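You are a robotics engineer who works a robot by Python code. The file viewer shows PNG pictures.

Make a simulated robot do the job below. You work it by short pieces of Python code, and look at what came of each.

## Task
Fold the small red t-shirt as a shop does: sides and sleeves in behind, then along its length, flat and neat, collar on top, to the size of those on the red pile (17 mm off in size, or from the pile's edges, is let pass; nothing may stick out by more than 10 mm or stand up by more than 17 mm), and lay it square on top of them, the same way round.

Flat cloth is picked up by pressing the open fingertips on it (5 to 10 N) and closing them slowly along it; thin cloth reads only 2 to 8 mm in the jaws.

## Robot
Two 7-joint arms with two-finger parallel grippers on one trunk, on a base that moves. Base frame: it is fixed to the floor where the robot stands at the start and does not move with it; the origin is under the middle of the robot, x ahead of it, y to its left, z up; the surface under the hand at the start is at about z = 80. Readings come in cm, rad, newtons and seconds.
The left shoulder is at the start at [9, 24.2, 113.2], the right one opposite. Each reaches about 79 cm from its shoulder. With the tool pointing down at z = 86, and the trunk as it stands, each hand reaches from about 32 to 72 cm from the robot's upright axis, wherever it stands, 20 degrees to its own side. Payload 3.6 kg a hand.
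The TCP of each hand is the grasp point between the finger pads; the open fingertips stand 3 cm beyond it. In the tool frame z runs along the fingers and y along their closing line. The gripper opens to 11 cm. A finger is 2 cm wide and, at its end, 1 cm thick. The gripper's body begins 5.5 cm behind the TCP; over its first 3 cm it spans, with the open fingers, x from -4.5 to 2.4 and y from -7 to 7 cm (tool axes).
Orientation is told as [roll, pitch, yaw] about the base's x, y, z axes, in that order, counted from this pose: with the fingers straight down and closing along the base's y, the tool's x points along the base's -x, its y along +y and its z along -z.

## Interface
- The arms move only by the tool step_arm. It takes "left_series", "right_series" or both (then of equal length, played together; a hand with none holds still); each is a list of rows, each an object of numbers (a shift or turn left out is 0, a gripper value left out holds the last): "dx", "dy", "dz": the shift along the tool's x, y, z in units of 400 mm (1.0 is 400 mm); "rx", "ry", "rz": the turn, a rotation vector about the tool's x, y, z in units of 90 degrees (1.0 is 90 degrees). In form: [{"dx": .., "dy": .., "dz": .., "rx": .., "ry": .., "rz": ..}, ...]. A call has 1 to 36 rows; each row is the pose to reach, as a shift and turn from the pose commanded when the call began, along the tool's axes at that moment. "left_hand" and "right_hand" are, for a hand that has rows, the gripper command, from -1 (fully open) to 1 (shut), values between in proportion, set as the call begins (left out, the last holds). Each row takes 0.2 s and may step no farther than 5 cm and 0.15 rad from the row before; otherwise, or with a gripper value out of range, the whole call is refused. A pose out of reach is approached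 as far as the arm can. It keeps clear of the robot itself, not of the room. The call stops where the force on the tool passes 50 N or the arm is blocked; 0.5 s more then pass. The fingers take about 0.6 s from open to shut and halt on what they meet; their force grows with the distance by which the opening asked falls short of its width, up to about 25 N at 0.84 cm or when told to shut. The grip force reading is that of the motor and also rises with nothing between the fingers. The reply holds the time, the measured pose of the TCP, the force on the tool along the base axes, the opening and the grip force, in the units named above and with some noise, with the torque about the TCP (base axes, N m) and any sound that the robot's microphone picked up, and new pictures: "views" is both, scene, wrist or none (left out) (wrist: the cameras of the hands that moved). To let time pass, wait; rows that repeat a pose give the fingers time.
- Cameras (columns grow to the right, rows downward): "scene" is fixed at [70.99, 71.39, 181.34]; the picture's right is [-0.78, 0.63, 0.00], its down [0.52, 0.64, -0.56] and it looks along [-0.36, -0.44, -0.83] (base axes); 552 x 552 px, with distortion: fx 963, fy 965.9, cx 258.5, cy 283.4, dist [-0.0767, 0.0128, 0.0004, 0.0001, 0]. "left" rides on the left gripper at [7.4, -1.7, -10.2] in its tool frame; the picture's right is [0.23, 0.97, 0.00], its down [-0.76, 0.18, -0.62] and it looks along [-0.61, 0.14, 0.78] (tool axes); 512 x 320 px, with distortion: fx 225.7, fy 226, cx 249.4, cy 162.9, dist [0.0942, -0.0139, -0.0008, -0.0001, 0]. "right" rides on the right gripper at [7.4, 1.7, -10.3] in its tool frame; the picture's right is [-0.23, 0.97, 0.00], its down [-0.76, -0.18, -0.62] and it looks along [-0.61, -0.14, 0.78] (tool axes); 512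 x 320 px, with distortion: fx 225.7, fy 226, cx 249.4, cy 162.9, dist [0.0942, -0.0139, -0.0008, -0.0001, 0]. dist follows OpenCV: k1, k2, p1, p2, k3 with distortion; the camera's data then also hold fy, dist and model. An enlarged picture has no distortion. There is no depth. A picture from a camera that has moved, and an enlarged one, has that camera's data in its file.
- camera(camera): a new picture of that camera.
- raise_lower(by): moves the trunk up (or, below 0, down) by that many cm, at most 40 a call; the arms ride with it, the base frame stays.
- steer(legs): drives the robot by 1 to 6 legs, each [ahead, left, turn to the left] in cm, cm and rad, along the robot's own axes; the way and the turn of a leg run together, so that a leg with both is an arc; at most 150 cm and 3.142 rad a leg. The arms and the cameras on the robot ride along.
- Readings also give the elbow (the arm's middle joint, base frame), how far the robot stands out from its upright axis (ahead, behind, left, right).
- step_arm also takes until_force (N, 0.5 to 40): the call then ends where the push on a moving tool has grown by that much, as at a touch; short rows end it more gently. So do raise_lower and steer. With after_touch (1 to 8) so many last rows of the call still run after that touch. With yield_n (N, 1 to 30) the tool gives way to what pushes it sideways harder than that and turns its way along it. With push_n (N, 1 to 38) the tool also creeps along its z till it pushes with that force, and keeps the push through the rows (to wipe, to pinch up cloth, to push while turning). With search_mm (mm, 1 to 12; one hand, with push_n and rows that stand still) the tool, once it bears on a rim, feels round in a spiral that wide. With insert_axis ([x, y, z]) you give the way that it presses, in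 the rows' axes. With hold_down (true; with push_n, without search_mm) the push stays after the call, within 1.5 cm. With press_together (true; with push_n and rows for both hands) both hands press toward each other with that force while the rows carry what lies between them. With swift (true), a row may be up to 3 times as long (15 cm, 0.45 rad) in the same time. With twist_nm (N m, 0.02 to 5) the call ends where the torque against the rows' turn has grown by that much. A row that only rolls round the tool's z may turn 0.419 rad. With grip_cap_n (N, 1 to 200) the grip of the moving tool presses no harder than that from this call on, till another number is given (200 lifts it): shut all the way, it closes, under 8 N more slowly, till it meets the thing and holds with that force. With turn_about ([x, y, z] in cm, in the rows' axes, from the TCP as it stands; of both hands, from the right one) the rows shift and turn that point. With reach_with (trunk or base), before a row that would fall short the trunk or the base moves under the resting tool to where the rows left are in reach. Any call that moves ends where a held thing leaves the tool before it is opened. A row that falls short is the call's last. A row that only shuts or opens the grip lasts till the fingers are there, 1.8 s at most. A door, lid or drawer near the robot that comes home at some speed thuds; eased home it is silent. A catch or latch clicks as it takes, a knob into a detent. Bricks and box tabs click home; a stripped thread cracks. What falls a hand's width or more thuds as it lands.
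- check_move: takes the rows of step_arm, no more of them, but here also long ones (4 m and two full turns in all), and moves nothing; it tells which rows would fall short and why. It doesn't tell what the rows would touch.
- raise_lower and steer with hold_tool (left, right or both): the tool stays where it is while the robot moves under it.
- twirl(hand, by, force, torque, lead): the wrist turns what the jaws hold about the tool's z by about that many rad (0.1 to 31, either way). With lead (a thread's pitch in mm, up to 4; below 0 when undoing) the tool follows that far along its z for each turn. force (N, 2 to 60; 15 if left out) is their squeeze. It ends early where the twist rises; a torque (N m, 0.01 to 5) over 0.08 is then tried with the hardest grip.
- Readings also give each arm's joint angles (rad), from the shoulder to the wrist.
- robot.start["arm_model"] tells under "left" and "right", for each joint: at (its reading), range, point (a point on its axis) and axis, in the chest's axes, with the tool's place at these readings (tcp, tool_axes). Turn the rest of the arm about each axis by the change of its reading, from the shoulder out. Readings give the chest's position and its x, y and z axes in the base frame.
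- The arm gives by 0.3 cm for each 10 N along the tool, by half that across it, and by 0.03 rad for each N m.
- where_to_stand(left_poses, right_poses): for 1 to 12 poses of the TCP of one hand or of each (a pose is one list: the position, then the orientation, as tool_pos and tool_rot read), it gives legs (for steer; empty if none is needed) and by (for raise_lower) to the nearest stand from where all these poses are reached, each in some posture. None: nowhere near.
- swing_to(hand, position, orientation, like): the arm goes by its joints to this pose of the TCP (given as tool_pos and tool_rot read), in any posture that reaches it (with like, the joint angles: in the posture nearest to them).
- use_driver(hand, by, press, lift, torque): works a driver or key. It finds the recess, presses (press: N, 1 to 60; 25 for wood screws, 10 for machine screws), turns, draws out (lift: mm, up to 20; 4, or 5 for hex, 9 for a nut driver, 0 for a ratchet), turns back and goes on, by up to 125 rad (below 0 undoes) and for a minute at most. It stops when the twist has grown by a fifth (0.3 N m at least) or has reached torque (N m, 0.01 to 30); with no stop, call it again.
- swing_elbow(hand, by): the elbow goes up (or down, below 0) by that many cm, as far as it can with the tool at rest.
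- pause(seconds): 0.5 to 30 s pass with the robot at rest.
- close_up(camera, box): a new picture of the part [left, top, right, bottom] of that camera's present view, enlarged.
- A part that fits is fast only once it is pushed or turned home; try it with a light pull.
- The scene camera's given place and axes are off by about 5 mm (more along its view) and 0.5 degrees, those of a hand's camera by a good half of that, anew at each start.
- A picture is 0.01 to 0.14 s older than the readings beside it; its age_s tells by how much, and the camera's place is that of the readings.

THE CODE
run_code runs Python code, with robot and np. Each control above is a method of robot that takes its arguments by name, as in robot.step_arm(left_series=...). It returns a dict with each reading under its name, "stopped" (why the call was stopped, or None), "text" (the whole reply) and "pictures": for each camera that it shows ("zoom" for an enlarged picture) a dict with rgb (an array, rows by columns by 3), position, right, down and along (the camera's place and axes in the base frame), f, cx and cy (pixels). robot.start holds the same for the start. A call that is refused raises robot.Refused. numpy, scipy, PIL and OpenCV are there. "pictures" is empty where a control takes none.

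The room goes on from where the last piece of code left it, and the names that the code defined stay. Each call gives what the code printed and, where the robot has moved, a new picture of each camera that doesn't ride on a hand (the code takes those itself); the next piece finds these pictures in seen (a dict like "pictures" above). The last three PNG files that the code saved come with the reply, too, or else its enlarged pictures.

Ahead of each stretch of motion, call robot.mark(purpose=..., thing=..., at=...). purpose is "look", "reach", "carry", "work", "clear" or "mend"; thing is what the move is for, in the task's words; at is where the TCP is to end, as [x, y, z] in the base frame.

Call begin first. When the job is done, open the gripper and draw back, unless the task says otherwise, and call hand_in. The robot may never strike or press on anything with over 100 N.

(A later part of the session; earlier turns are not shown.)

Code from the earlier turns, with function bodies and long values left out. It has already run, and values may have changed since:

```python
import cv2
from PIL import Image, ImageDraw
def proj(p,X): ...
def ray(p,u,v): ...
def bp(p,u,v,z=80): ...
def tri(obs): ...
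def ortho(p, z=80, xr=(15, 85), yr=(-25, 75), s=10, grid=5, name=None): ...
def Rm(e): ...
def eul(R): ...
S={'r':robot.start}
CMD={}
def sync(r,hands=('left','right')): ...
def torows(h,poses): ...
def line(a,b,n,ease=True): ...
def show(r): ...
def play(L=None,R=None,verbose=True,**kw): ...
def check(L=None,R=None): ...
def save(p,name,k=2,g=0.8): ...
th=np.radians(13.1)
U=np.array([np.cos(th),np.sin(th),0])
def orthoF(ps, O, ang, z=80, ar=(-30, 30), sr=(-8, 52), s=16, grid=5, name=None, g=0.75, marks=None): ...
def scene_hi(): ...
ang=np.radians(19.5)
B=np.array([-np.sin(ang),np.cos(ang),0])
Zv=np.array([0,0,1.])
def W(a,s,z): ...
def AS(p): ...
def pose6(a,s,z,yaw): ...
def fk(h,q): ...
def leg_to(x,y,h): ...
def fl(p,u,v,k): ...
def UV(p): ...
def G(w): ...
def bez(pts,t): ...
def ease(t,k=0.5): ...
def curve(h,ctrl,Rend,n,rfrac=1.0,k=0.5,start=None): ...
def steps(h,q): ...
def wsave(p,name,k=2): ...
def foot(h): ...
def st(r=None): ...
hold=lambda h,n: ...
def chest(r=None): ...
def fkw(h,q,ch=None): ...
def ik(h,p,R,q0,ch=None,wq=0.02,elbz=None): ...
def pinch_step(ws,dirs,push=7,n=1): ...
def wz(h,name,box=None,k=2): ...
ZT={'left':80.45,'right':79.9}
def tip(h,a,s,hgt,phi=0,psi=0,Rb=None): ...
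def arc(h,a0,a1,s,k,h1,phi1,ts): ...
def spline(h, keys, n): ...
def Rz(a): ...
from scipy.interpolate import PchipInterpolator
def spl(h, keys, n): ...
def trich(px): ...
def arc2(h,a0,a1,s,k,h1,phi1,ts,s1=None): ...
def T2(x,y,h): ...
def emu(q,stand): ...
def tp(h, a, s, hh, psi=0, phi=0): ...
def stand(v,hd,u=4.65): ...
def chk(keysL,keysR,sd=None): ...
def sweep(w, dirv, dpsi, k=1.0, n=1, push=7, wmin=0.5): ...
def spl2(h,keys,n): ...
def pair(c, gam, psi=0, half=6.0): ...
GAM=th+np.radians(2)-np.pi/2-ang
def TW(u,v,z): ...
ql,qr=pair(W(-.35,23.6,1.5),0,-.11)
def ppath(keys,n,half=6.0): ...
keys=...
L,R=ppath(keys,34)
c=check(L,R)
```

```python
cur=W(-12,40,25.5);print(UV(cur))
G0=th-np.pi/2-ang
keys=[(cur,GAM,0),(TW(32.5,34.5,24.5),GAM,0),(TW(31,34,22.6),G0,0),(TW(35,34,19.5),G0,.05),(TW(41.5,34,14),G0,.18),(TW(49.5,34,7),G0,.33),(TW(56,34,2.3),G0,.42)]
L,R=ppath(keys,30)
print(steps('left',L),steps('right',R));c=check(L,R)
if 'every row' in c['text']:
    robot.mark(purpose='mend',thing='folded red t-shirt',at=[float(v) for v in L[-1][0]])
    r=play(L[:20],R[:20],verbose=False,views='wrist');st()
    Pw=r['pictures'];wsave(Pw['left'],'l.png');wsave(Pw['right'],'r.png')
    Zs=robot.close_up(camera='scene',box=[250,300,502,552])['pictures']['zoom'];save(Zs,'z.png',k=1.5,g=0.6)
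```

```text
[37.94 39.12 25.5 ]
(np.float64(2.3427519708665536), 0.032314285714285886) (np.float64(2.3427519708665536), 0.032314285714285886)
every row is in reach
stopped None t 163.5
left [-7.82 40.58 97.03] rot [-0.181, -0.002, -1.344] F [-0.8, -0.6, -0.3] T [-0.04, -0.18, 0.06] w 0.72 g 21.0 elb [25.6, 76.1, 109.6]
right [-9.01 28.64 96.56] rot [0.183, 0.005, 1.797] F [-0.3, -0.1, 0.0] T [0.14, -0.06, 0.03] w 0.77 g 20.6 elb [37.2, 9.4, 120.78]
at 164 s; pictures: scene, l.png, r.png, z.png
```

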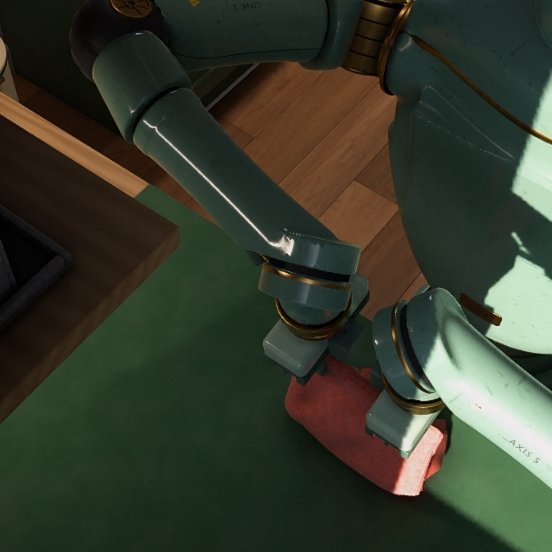

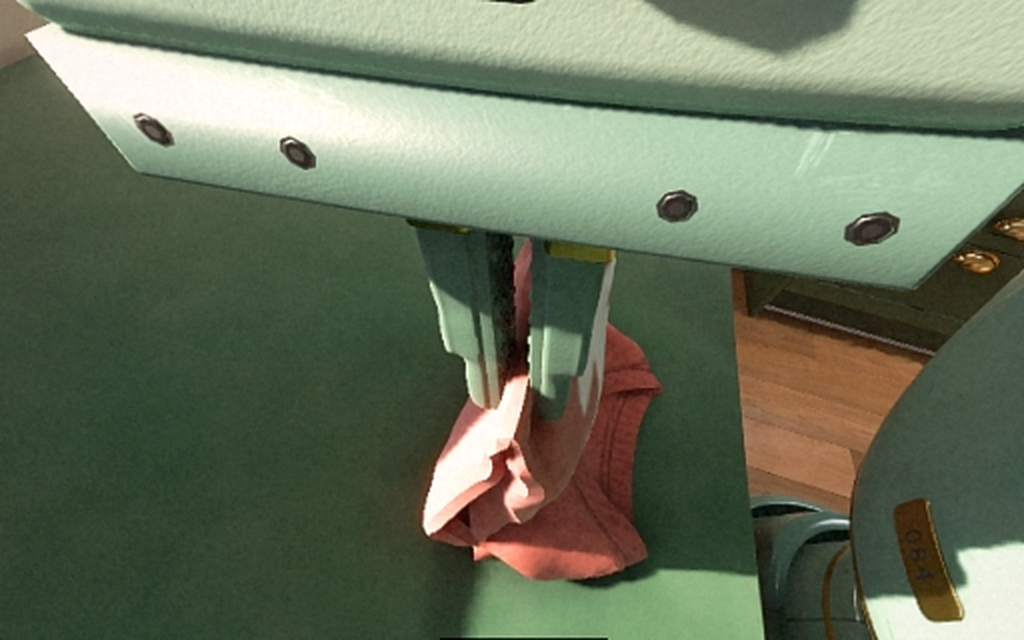

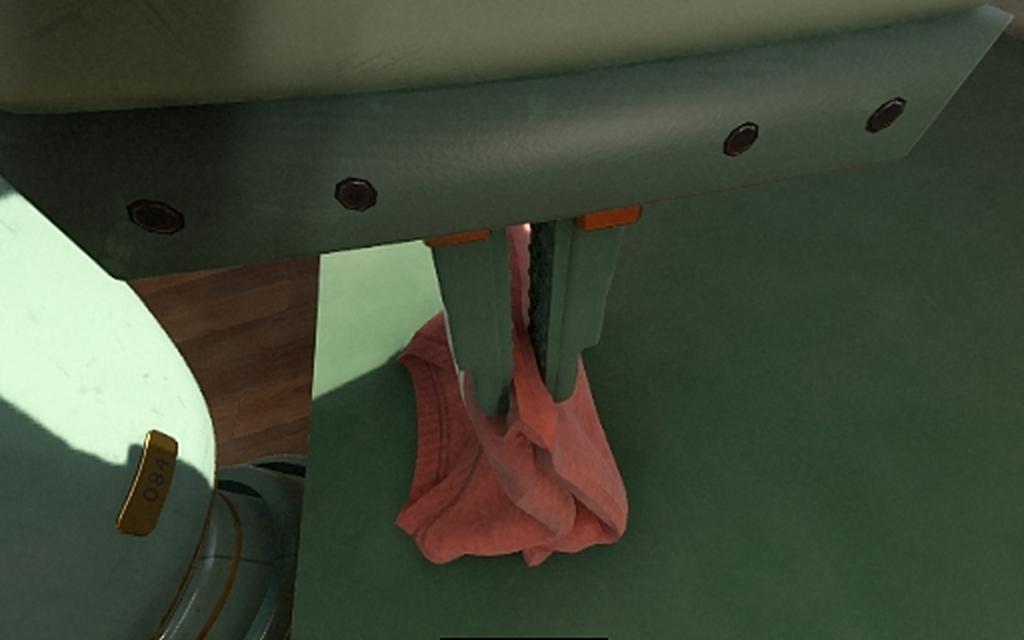

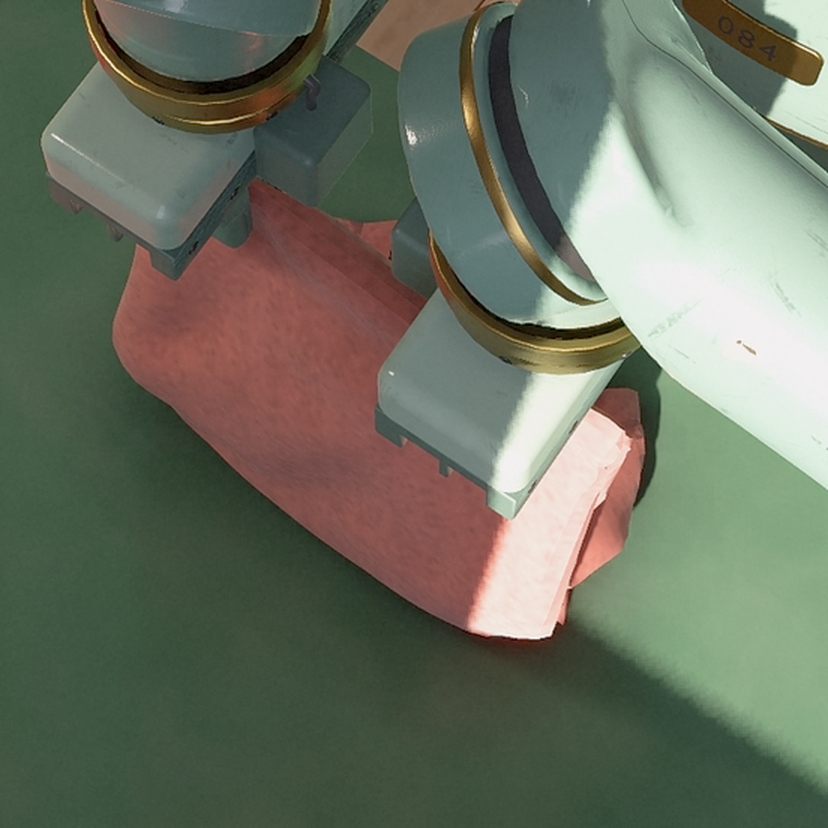

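```python
r=play(L[20:],R[20:],verbose=False,views='wrist');st()
Pw=r['pictures'];wsave(Pw['left'],'l.png');wsave(Pw['right'],'r.png')
SC=scene_hi();orthoF(SC,[0,0],th,z=81.2,name='c.png',ar=(26,62),sr=(18,50),s=24,grid=2);
```

```text
stopped None t 166.0
left [ 7.28 38.88 85.11] rot [-0.422, 0.002, -1.34] F [-0.1, -1.4, -0.3] T [-0.03, -0.02, 0.05] w 0.72 g 21.9 elb [27.89, 66.01, 102.99]
right [ 5.99 26.86 84.73] rot [0.424, -0.002, 1.798] F [0.1, 0.9, -0.1] T [0.08, 0.1, -0.03] w 0.77 g 20.4 elb [38.52, 20.58, 108.0]
at 167 s; pictures: scene, l.png, r.png, c.png
```

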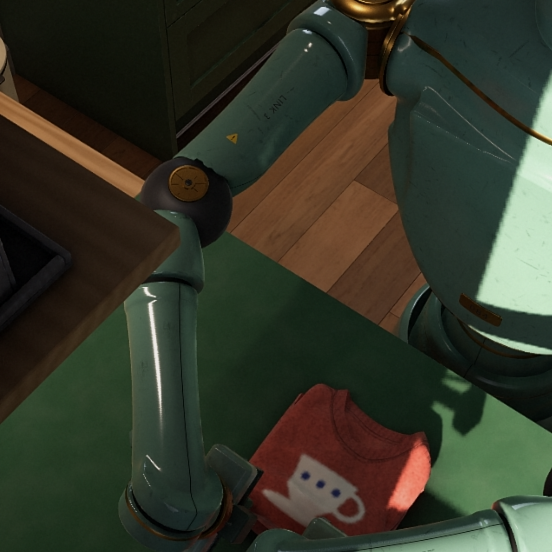

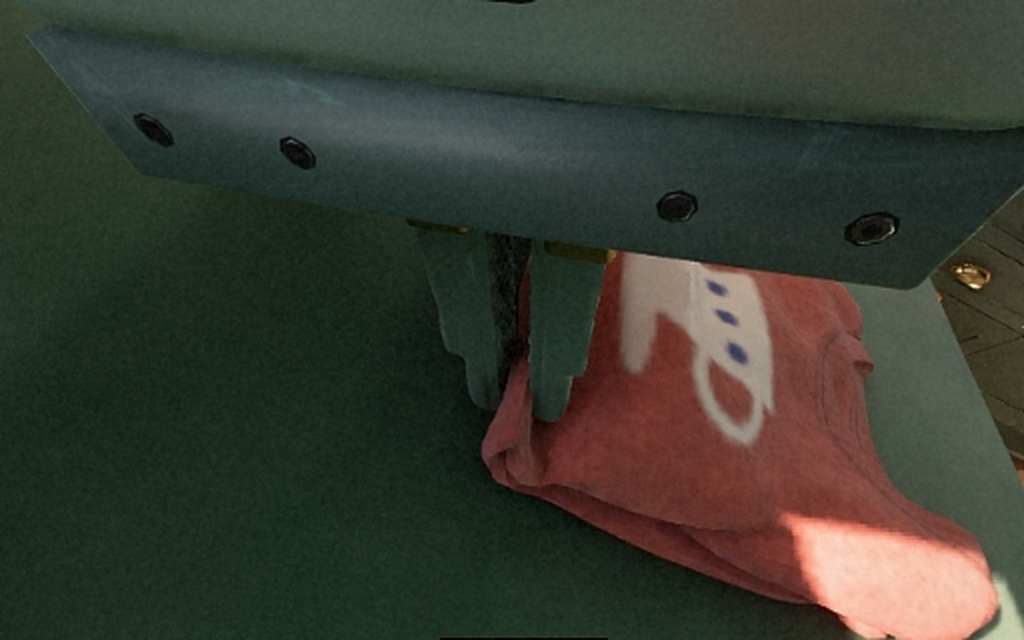

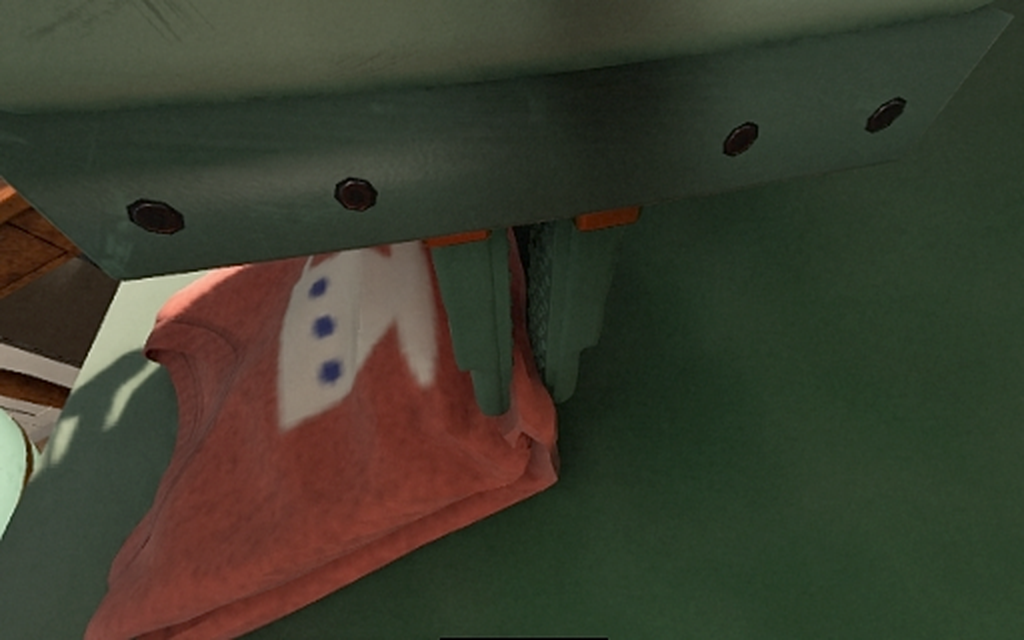

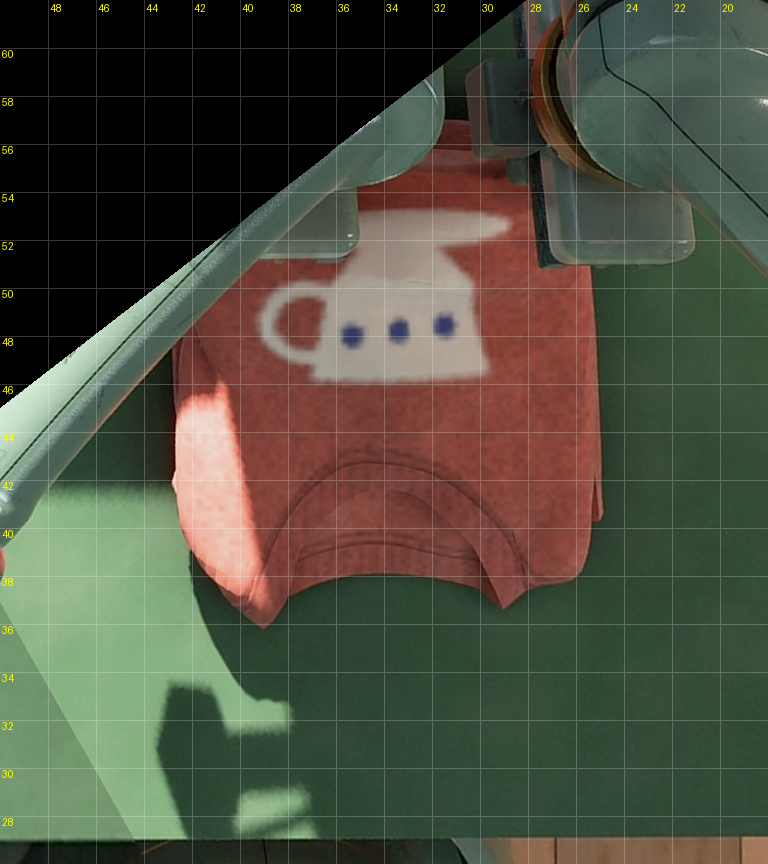

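```python
Zl=wz('left','l.png',box=[170,40,346,150]);Zr=wz('right','r.png',box=[190,50,366,160])
Zs=robot.close_up(camera='scene',box=[240,352,440,552])['pictures']['zoom'];save(Zs,'z.png',k=1.8,g=0.6)
for nm,a,b in [('star L',(738,353),(319,287)),('star M',(727,317),(323,326)),('star R',(716,288),(331,372))]:
    X,e=tri([fl(Pw['left'],*a,2),fl(Pw['right'],*b,2)]);print(nm,UV(X),e)
X,e=tri([fl(Pw['left'],872,372,2),(SC[0],348,390)]);print('neck R',UV(X),e)
X,e=tri([fl(Pw['right'],145,352,2),(SC[0],426,432)]);print('neck L',UV(X),e)
```

```text
star L [48.43 35.88 83.61] [array([ 3.8, -0. ]), array([3.4, 0.3])]
star M [48.48 33.85 83.27] [array([ 2.9, -0.1]), array([3. , 0.1])]
star R [48.51 31.8  82.75] [array([ 2.6, -0.1]), array([ 3.1, -0.1])]
neck R [36.25 29.26 80.78] [array([2.6, 2.6]), array([ 3. , -0.3])]
neck L [36.13 39.39 82.16] [array([-0.5,  0.3]), array([ 0. , -0.4])]
at 172 s; pictures: l.png, r.png, z.png
```

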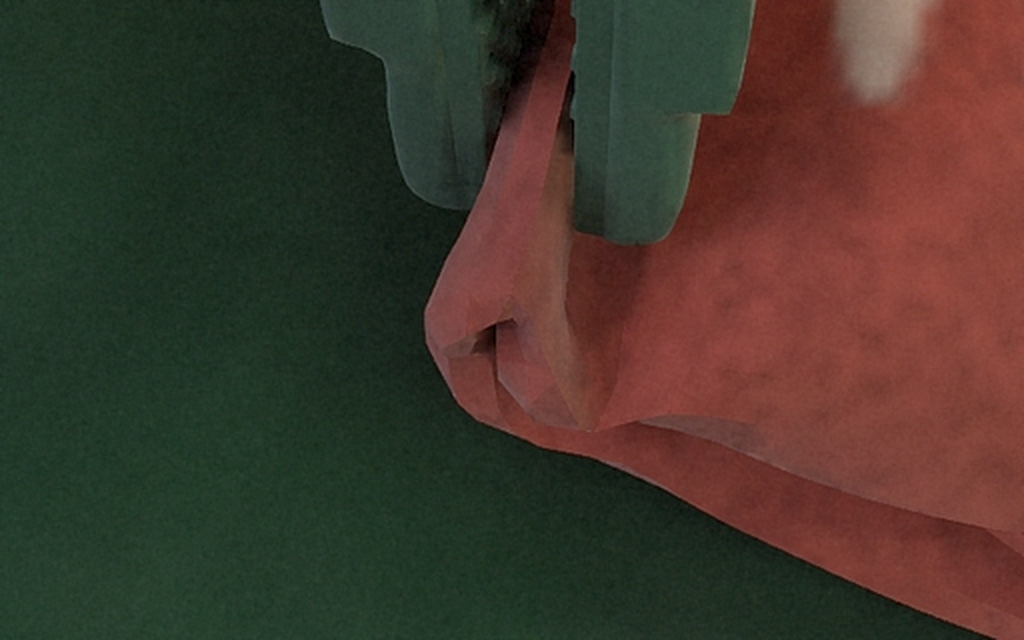

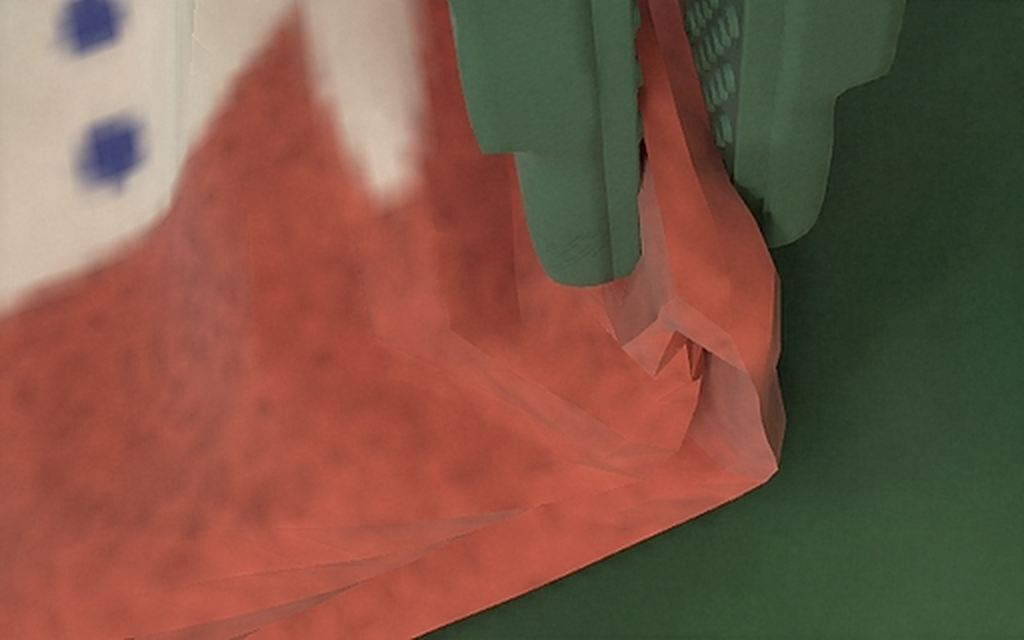

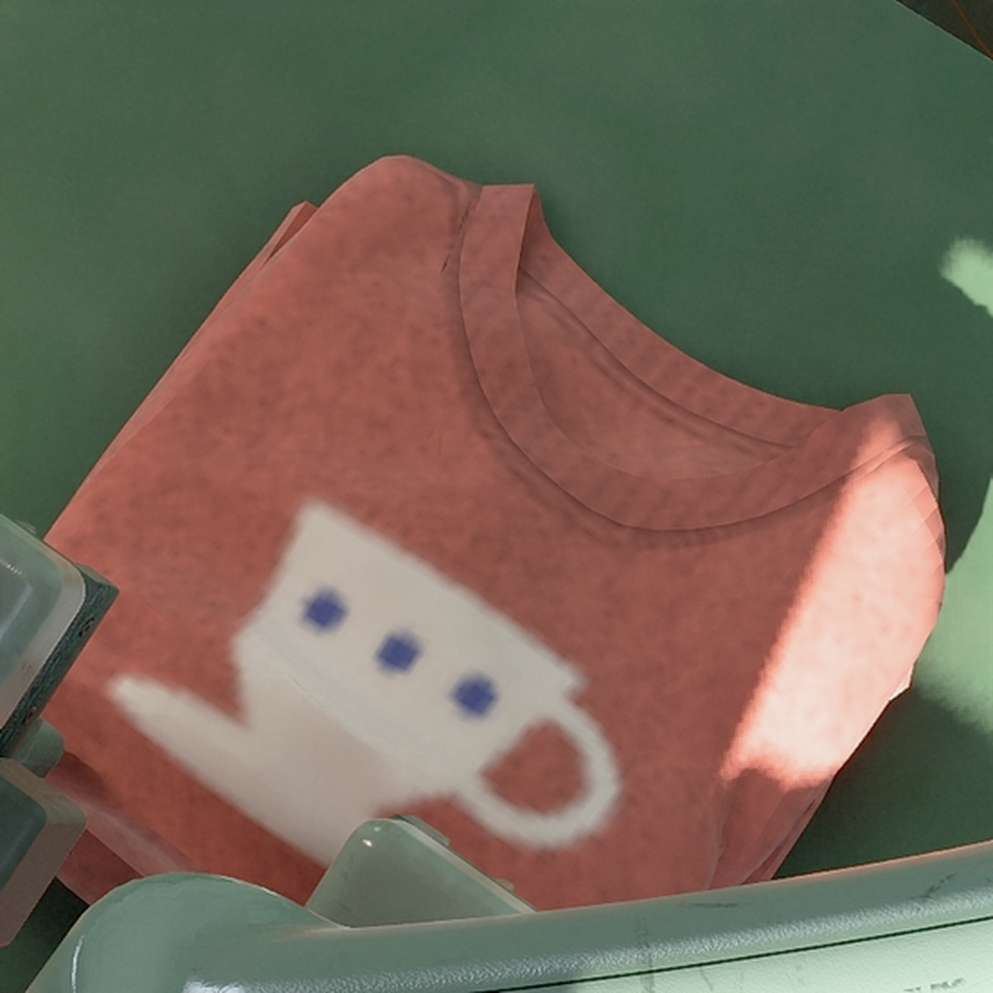

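```python
keys=[(TW(56,34,2.3),G0,.42),(TW(56.8,34,2.3),G0,.38),(TW(59,34,2.3),G0,.27),(TW(61,34,2.8),G0,.14),(TW(60.5,34,5.5),G0,0.03),(TW(58,34,6.5),G0,0)]
L,R=ppath(keys,12);c=check(L,R)
if 'every row' in c['text']:
    robot.mark(purpose='mend',thing='folded red t-shirt',at=[float(v) for v in L[-1][0]])
    r=play(L,R,verbose=False,views='wrist',left_hand=G(2.8),right_hand=G(2.8));st()
    Pw=r['pictures'];wsave(Pw['left'],'l.png');wsave(Pw['right'],'r.png')
    SC=scene_hi();orthoF(SC,[0,0],th,z=81.2,name='c.png',ar=(26,62),sr=(18,50),s=24,grid=2);
```

```text
every row is in reach
stopped None t 176.3
left [ 8.06 38.88 89.51] rot [-0.007, -0.002, -1.339] F [-0.3, 0.1, 0.2] T [-0.01, -0.04, 0.0] w 2.83 g 0.1 elb [26.59, 71.81, 103.2]
right [ 6.8  26.8  89.11] rot [0.004, 0.003, 1.794] F [0.1, -0.3, 0.4] T [0.03, 0.02, 0.01] w 2.76 g 0.1 elb [39.3, 14.0, 111.39]
at 176 s; pictures: scene, l.png, r.png, c.png
```

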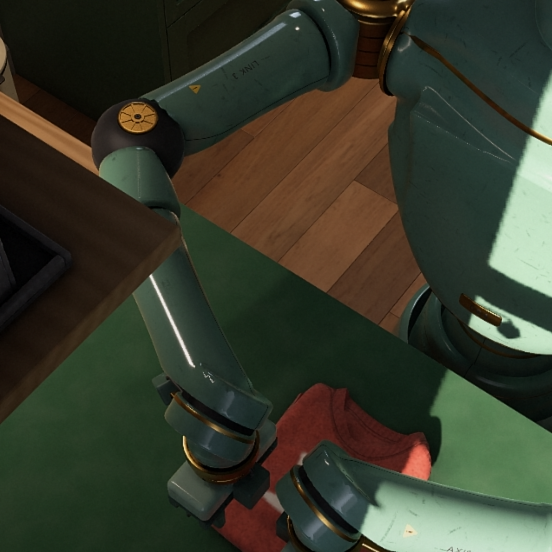

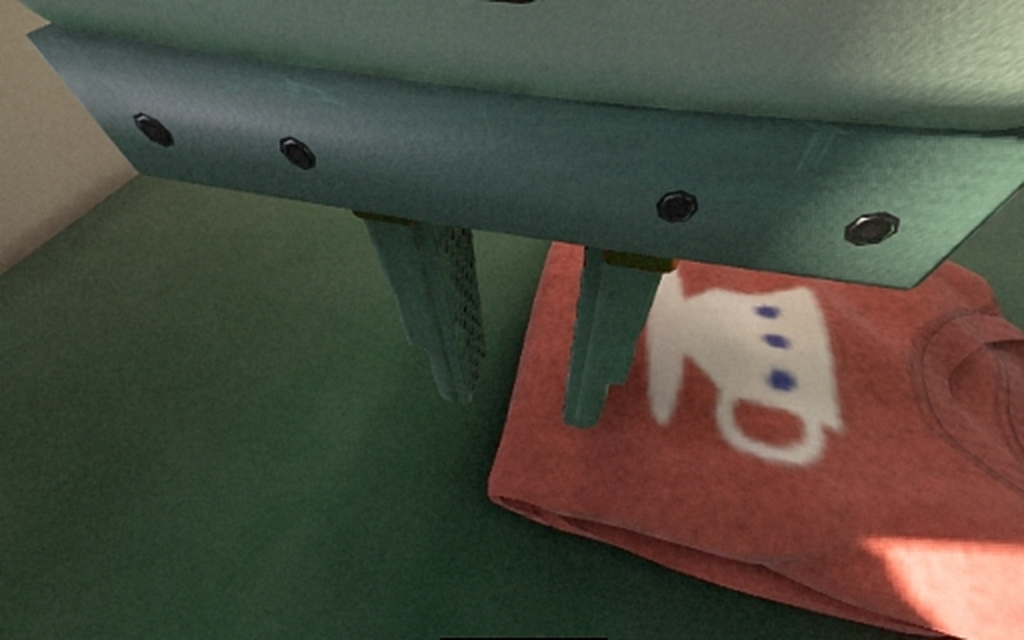

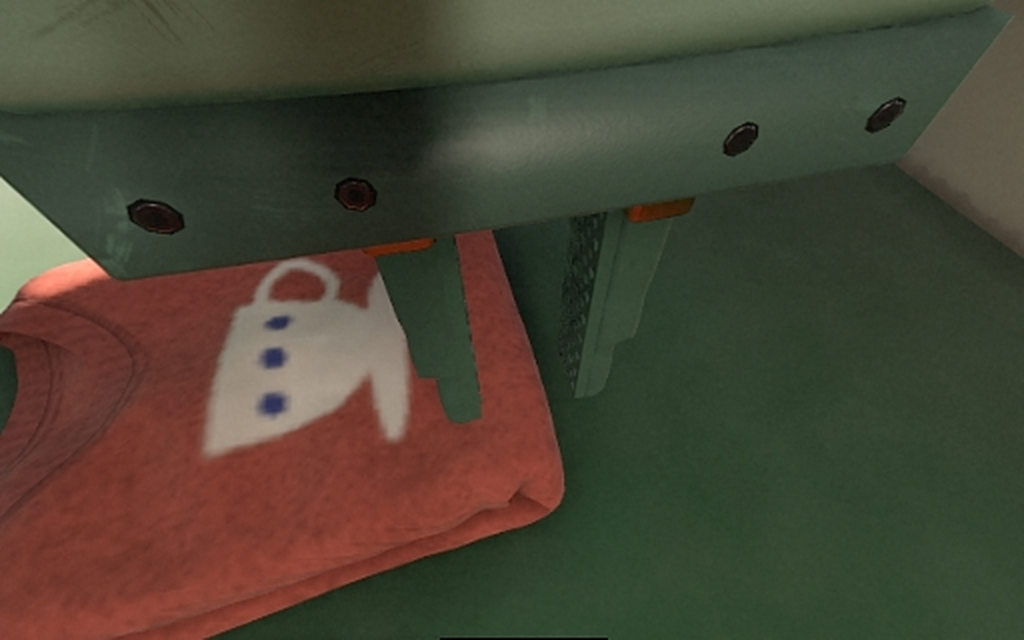

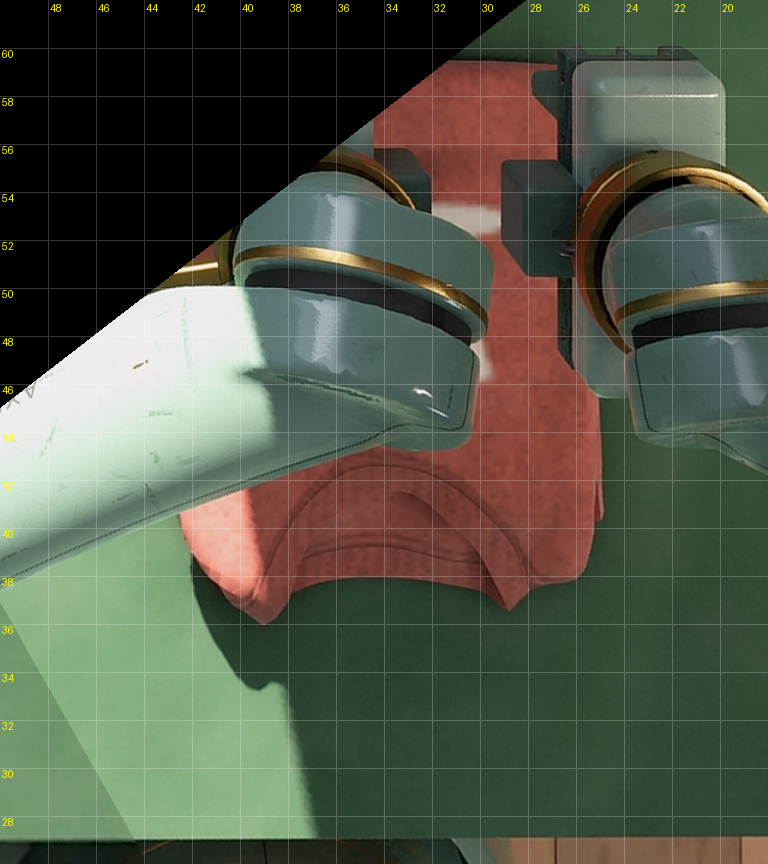

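```python
from scipy.ndimage import gaussian_filter, median_filter
def shiftcam(p,d):
    q=dict(p);q['position']=np.array(p['position'])+d;return q
def hiwrist(h,boxes=([0,0,256,160],[256,0,512,160],[0,100,256,260],[256,100,512,260],[128,0,384,160],[128,100,384,260])):
    return [robot.camera(camera=h)['pictures'][h]]+[robot.close_up(camera=h,box=b)['pictures']['zoom'] for b in boxes]
def hmap(PL,PR,ar,sr,zs,dR=np.zeros(3),s=10,sig=7):
    PL=[shiftcam(p,Zv*(80-ZT['left'])) for p in PL];PR=[shiftcam(p,Zv*(80-ZT['right'])+dR) for p in PR]
    sc=[]
    for z in zs:
        ims=[]
        for ps in (PL,PR):
            g=np.log(orthoF(ps,[0,0],th,z=z,ar=ar,sr=sr,s=s).astype(float).sum(2)+20)
            g=gaussian_filter(g,0.9)-gaussian_filter(g,3.5);g=g/np.sqrt(gaussian_filter(g*g,5)+1e-6);ims.append(g)
        a,b=ims;sc.append(gaussian_filter(a*b,sig)/np.sqrt(gaussian_filter(a*a,sig)*gaussian_filter(b*b,sig)+1e-9))
    sc=np.array(sc);return np.array(zs)[sc.argmax(0)],sc.max(0)
HL,HR=hiwrist('left'),hiwrist('right')
for nm,a,b in [('star L',(782,380),(278,322)),('star M',(776,341),(273,357)),('star R',(767,311),(271,404))]:
    pl=shiftcam(Pw['left'],Zv*(80-ZT['left']));pr=shiftcam(Pw['right'],Zv*(80-ZT['right']))
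    X,e=tri([fl(pl,*a,2),fl(pr,*b,2)]);print(nm,UV(X),UV(bp(*fl(pl,*a,2),X[2])),UV(bp(*fl(pr,*b,2),X[2])))
```

```text
star L [48.31 35.79 82.85] [48.13 35.74 82.85] [48.49 35.72 82.85]
star M [48.32 33.83 82.88] [48.16 33.78 82.88] [48.48 33.78 82.88]
star R [48.32 31.78 82.48] [48.18 31.73 82.48] [48.45 31.74 82.48]
at 176 s; pictures: 353_zoom.png, 354_zoom.png, 355_zoom.png
```

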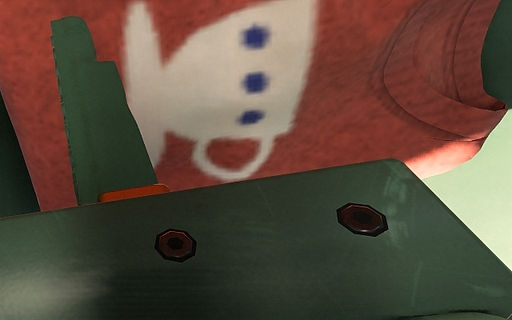

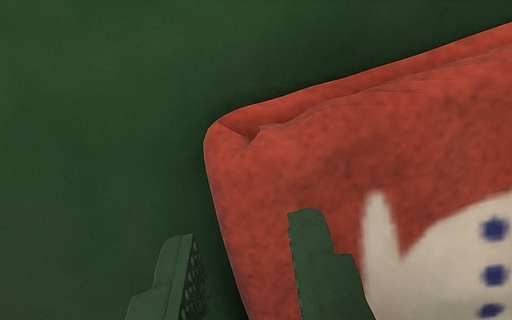

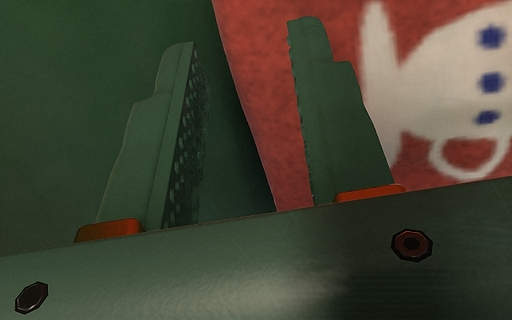

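```python
def showh(H,C,ar,sr,name,z0,z1,s=10,k=3,thr=0.3):
    v=np.clip((H-z0)/(z1-z0),0,1);im=cv2.applyColorMap((v*255).astype(np.uint8),cv2.COLORMAP_TURBO)[...,::-1].copy();im[C<thr]=0
    I=Image.fromarray(im).resize((im.shape[1]*k,im.shape[0]*k),Image.NEAREST);D=ImageDraw.Draw(I)
    for a in np.arange(np.ceil(ar[0]/2)*2,ar[1],2):
        for b in np.arange(np.ceil(sr[0]/2)*2,sr[1],2):
            i,j=int((ar[1]-a)*s),int((sr[1]-b)*s)
            if i<H.shape[0] and j<H.shape[1] and C[i,j]>thr:D.text((j*k-8,i*k-5),f'{H[i,j]-z0:.1f}',fill=(255,255,255))
        D.text((0,(ar[1]-a)*s*k-5),f'{a:g}',fill=(255,255,0))
    for b in np.arange(np.ceil(sr[0]/2)*2,sr[1],2):D.text(((sr[1]-b)*s*k-5,0),f'{b:g}',fill=(255,255,0))
    I.save(name)
ar=(34,62);sr=(22,46)
H,C=hmap(HL,HR,ar,sr,np.arange(79.8,84.5,0.1),dR=-0.32*U)
showh(H,C,ar,sr,'h.png',80,84)
orthoF([shiftcam(p,Zv*(80-ZT['left'])) for p in HL],[0,0],th,z=81.0,ar=ar,sr=sr,s=28,grid=2,name='a.png')
orthoF([shiftcam(p,Zv*(80-ZT['right'])) for p in HR],[0,0],th,z=81.0,ar=ar,sr=sr,s=28,grid=2,name='b.png');
```

```text
at 176 s; pictures: h.png, a.png, b.png
```

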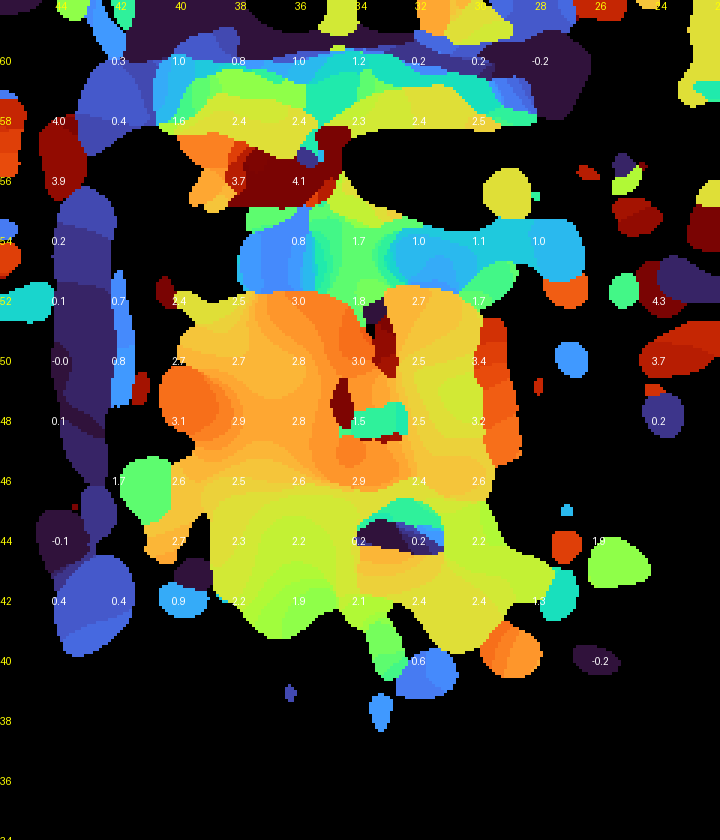

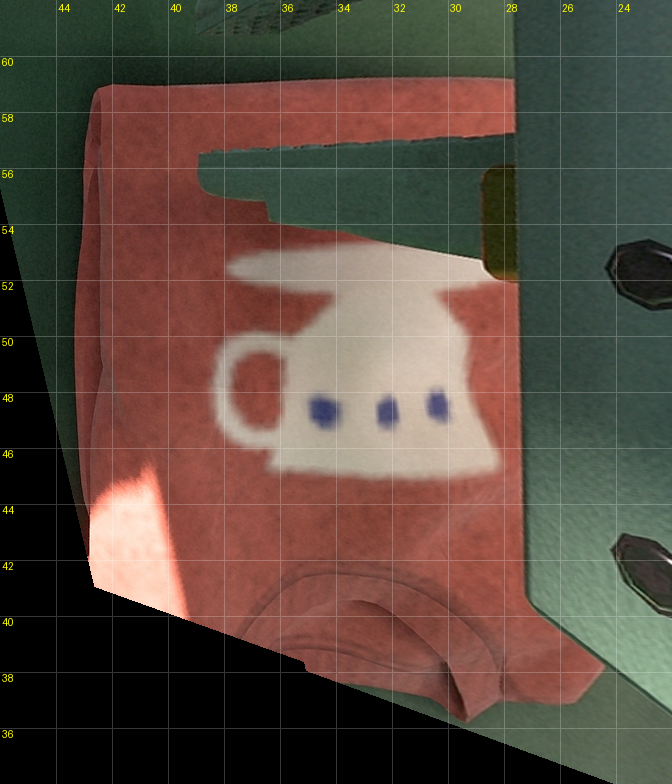

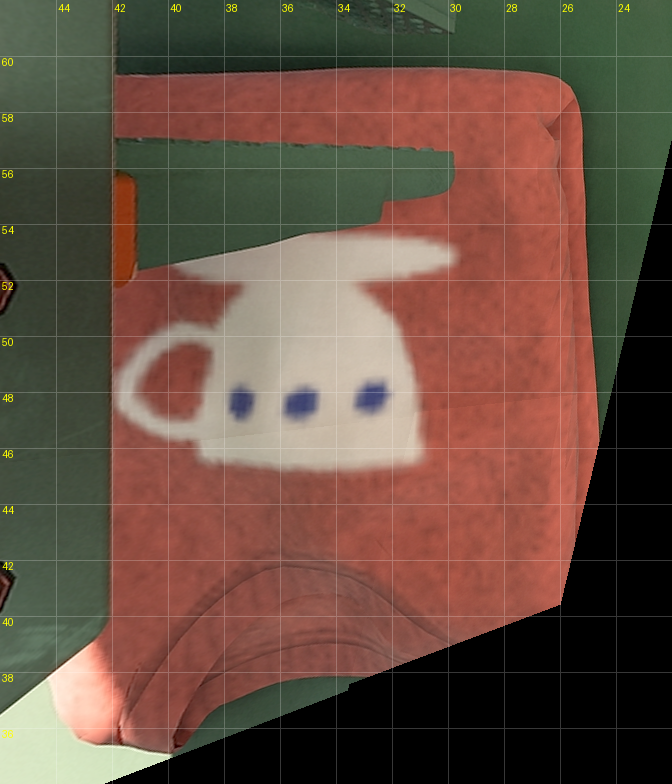

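```python
ql=pair(TW(57.6,34,1.6),G0,.11)[0];qr=pair(TW(58.05,34,1.6),G0,.11)[1]
L=line(CMD['left'],ql,5);R=line(CMD['right'],qr,5);c=check(L,R)
robot.mark(purpose='reach',thing='folded red t-shirt',at=[float(v) for v in pair(TW(57.6,34,.3),G0,.11)[0][0]])
r=play(L,R,verbose=False,left_hand=G(3.6),right_hand=G(3.6))
r=play(hold('left',9),hold('right',9),push_n=7,verbose=False);st()
r=sweep(2.95,-U,0.015,1.5,wmin=0.9);r=sweep(2.3,-U,0.02,1.1,wmin=0.9);st()
wz('left','l.png');wz('right','r.png');
```

```text
every row is in reach
stopped None t 180.0
left [ 7.86 38.86 83.81] rot [-0.114, -0.004, -1.339] F [1.4, 0.9, 6.1] T [-0.05, 0.05, 0.01] w 3.6 g 0.1 elb [26.2, 70.11, 100.3]
right [ 7.06 26.78 83.32] rot [0.117, 0.0, 1.794] F [2.1, -0.3, 6.2] T [-0.03, 0.1, 0.02] w 3.55 g 0.0 elb [39.1, 16.0, 107.52]
stopped None t 181.8
left [ 7.28 38.91 83.83] rot [-0.143, -0.002, -1.339] F [2.6, 0.3, 7.3] T [0.0, 0.01, 0.02] w 2.26 g 0.1 elb [26.21, 70.19, 100.41]
right [ 6.48 26.83 83.34] rot [0.146, 0.002, 1.794] F [3.4, 1.2, 7.0] T [0.05, 0.03, -0.01] w 2.21 g 0.0 elb [39.1, 16.0, 107.52]
at 183 s; pictures: scene, l.png, r.png
```

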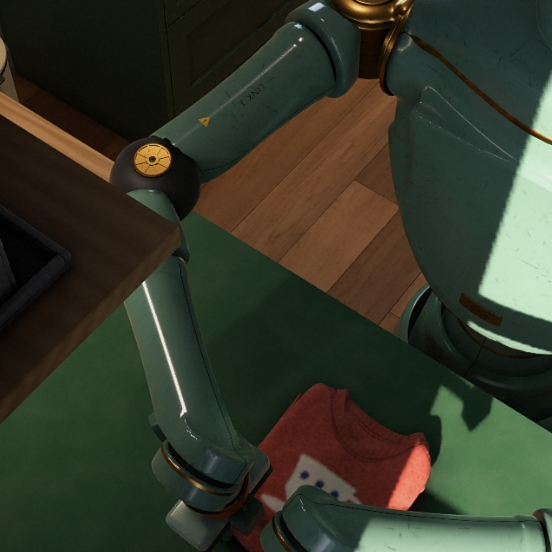

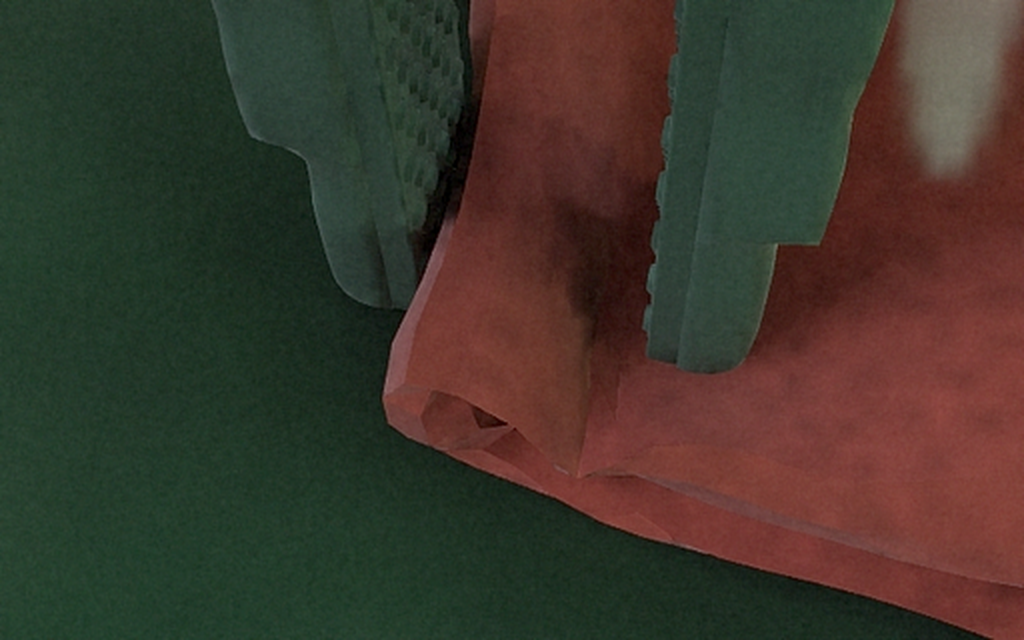

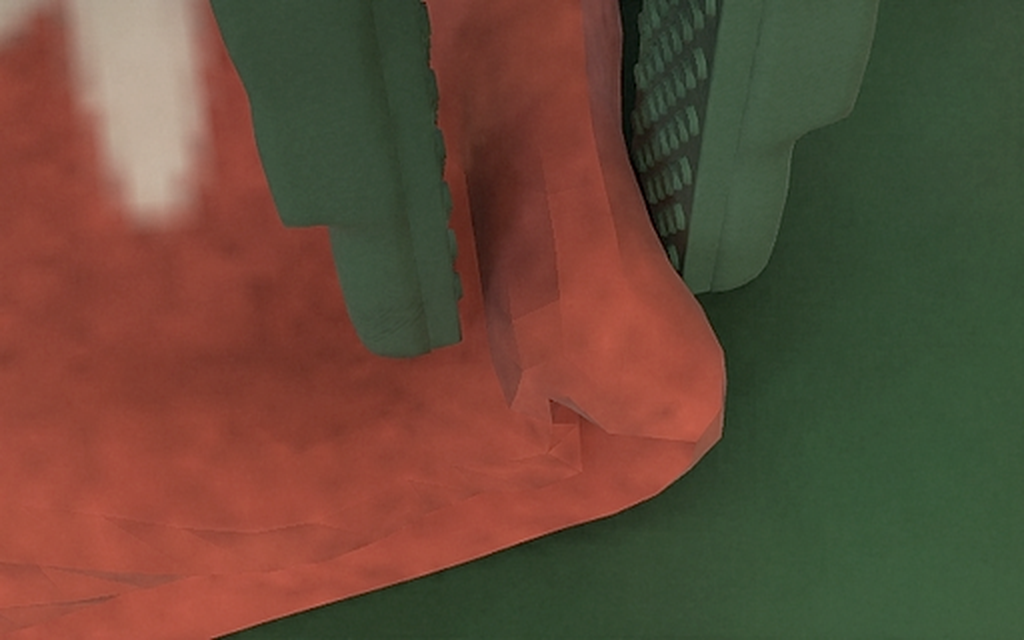

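```python
r=sweep(1.75,-U,0.02,wmin=0.9);r=sweep(1.3,-U,0.01,wmin=0.9);r=sweep(0,-U,0.0,n=4,wmin=0.9);st()
Zl=wz('left','l.png');Zr=wz('right','r.png');
```

```text
stopped None t 188.7
left [ 6.61 38.96 83.96] rot [-0.173, -0.002, -1.34] F [2.8, 0.6, 6.0] T [-0.08, -0.08, -0.01] w 0.77 g 23.1 elb [26.18, 70.31, 100.6]
right [ 5.77 27.01 83.51] rot [0.178, 0.0, 1.796] F [0.9, 1.1, 8.0] T [0.07, 0.08, 0.01] w 0.79 g 18.1 elb [39.1, 16.01, 107.5]
at 189 s; pictures: scene, l.png, r.png
```

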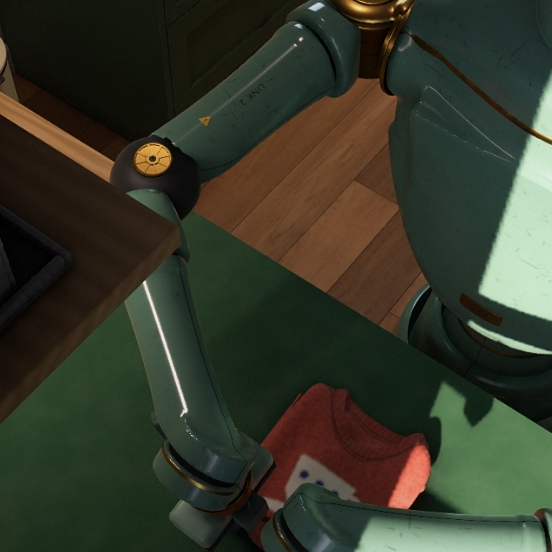

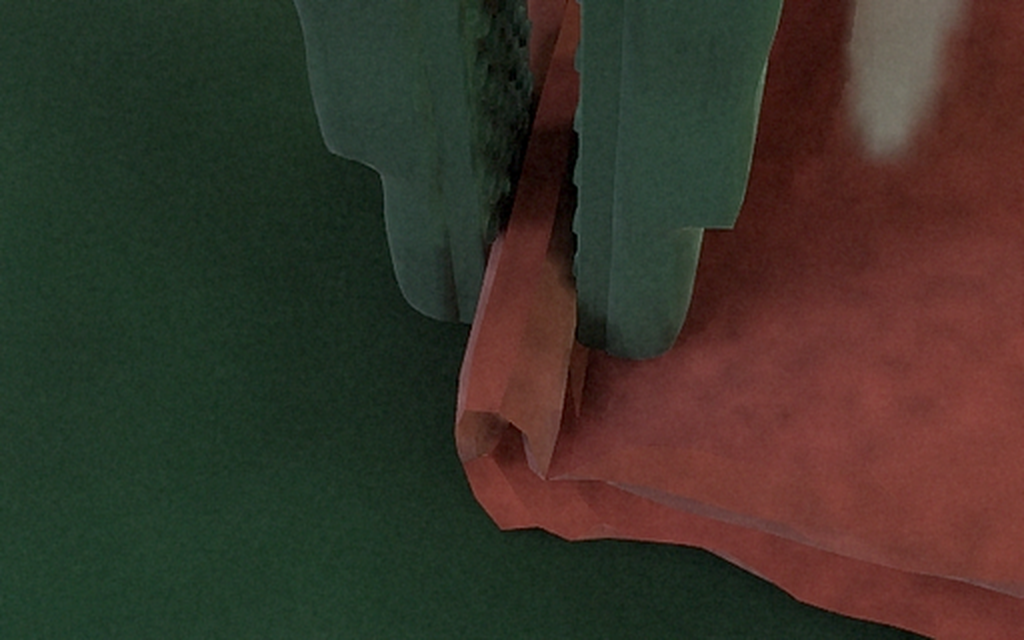

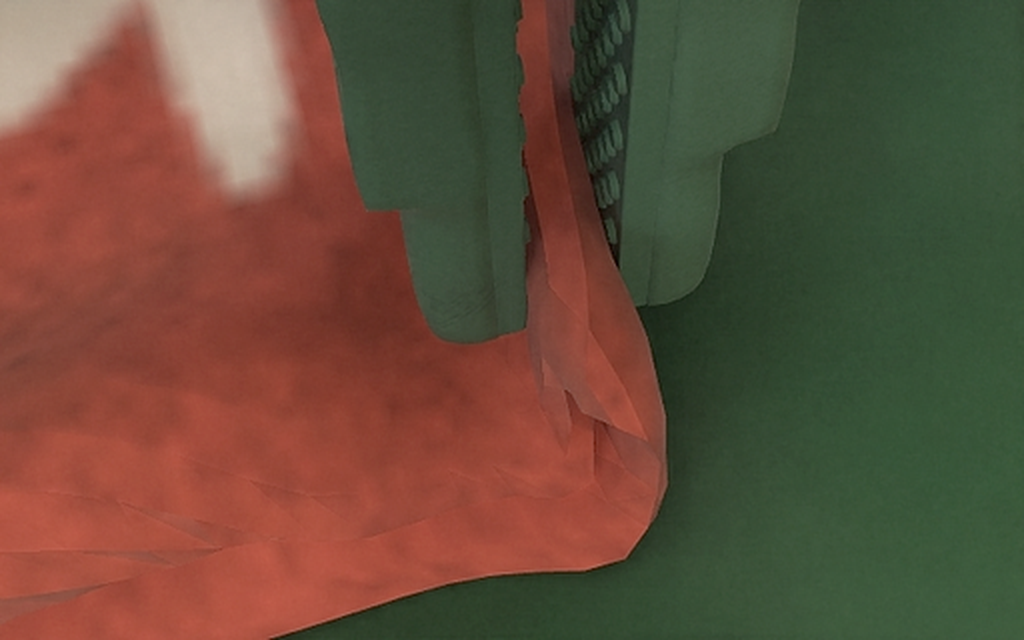

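```python
tips={h:np.array(S['r'][h+'_tool_pos'])+3*Rm(S['r'][h+'_tool_rot'])[:,2] for h in ('left','right')}
print({h:UV(t) for h,t in tips.items()})
mid=(tips['left']+tips['right'])/2;mid[2]=0.55
base=pair(mid,G0,0.175)
OFF={h:(tips[h]-(b[0]+3*b[1][:,2]))*np.array([1,1,0]) for h,b in zip(('left','right'),base)};print(OFF)
def ppath2(keys,n):
    K=np.array([list(c)+[g,p] for c,g,p in keys],float);f=PchipInterpolator(np.linspace(0,1,len(K)),K);L=[];R=[]
    for i in range(1,n+1):
        k=f(i/n);a,b=pair(k[:3],k[3],k[4]);M=Rz(k[3]-G0)
        L.append((a[0]+M@OFF['left'],a[1]));R.append((b[0]+M@OFF['right'],b[1]))
    return L,R
keys=[(mid,G0,.175),(TW(53.5,34,8),G0,.15),(TW(48,34,15.5),G0,.08),(TW(41,34.2,21.5),G0,0),(TW(37,39,26),G0-.08,0),(TW(35.8,47.3,27),GAM-.238,0)]
L,R=ppath2(keys,26)
sd=stand(72,th+0.22,0)
lay=[(TW(31,90.5,27),GAM,0),(TW(28,90.5,24),GAM,0),(TW(34,90.7,19),GAM,.1),(TW(42,90.9,11.5),GAM,.3),(TW(50,91,5),GAM,.5),(TW(54,91,5.5),GAM,.25),(TW(53.5,91,10),GAM,.1)]
q2=[pair(*k) for k in lay]
print(steps('left',L),steps('right',R))
c=check(L+emu([a for a,b in q2],sd),R+emu([b for a,b in q2],sd))
if 'every row' in c['text']:
    robot.mark(purpose='carry',thing='folded red t-shirt',at=[float(v) for v in q2[4][0][0]])
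    r=play(L,R,verbose=False,views='wrist');st()
    Pw=r['pictures'];wsave(Pw['left'],'l.png');wsave(Pw['right'],'r.png')
```

```text
{'left': array([56.04, 40.15, 81.  ]), 'right': array([56.51, 28.2 , 80.56])}
{'left': array([-0.22689143, -0.07649029,  0.        ]), 'right': array([0.22689143, 0.07649029, 0.        ])}
(np.float64(1.9222513894560598), 0.02715512616113719) (np.float64(1.9229672060190803), 0.02715512616113719)
every row is in reach
stopped None t 194.5
left [-11.35  54.17 110.23] rot [0.003, 0.0, -1.534] F [-0.4, -0.7, -0.1] T [-0.09, -0.02, 0.03] w 0.74 g 22.2 elb [8.91, 85.01, 128.0]
right [-14.87  42.53 109.62] rot [-0.002, 0.0, 1.599] F [-0.5, 0.6, -0.2] T [0.1, -0.06, 0.05] w 0.77 g 17.3 elb [31.2, 20.1, 130.71]
at 195 s; pictures: scene, l.png, r.png
```

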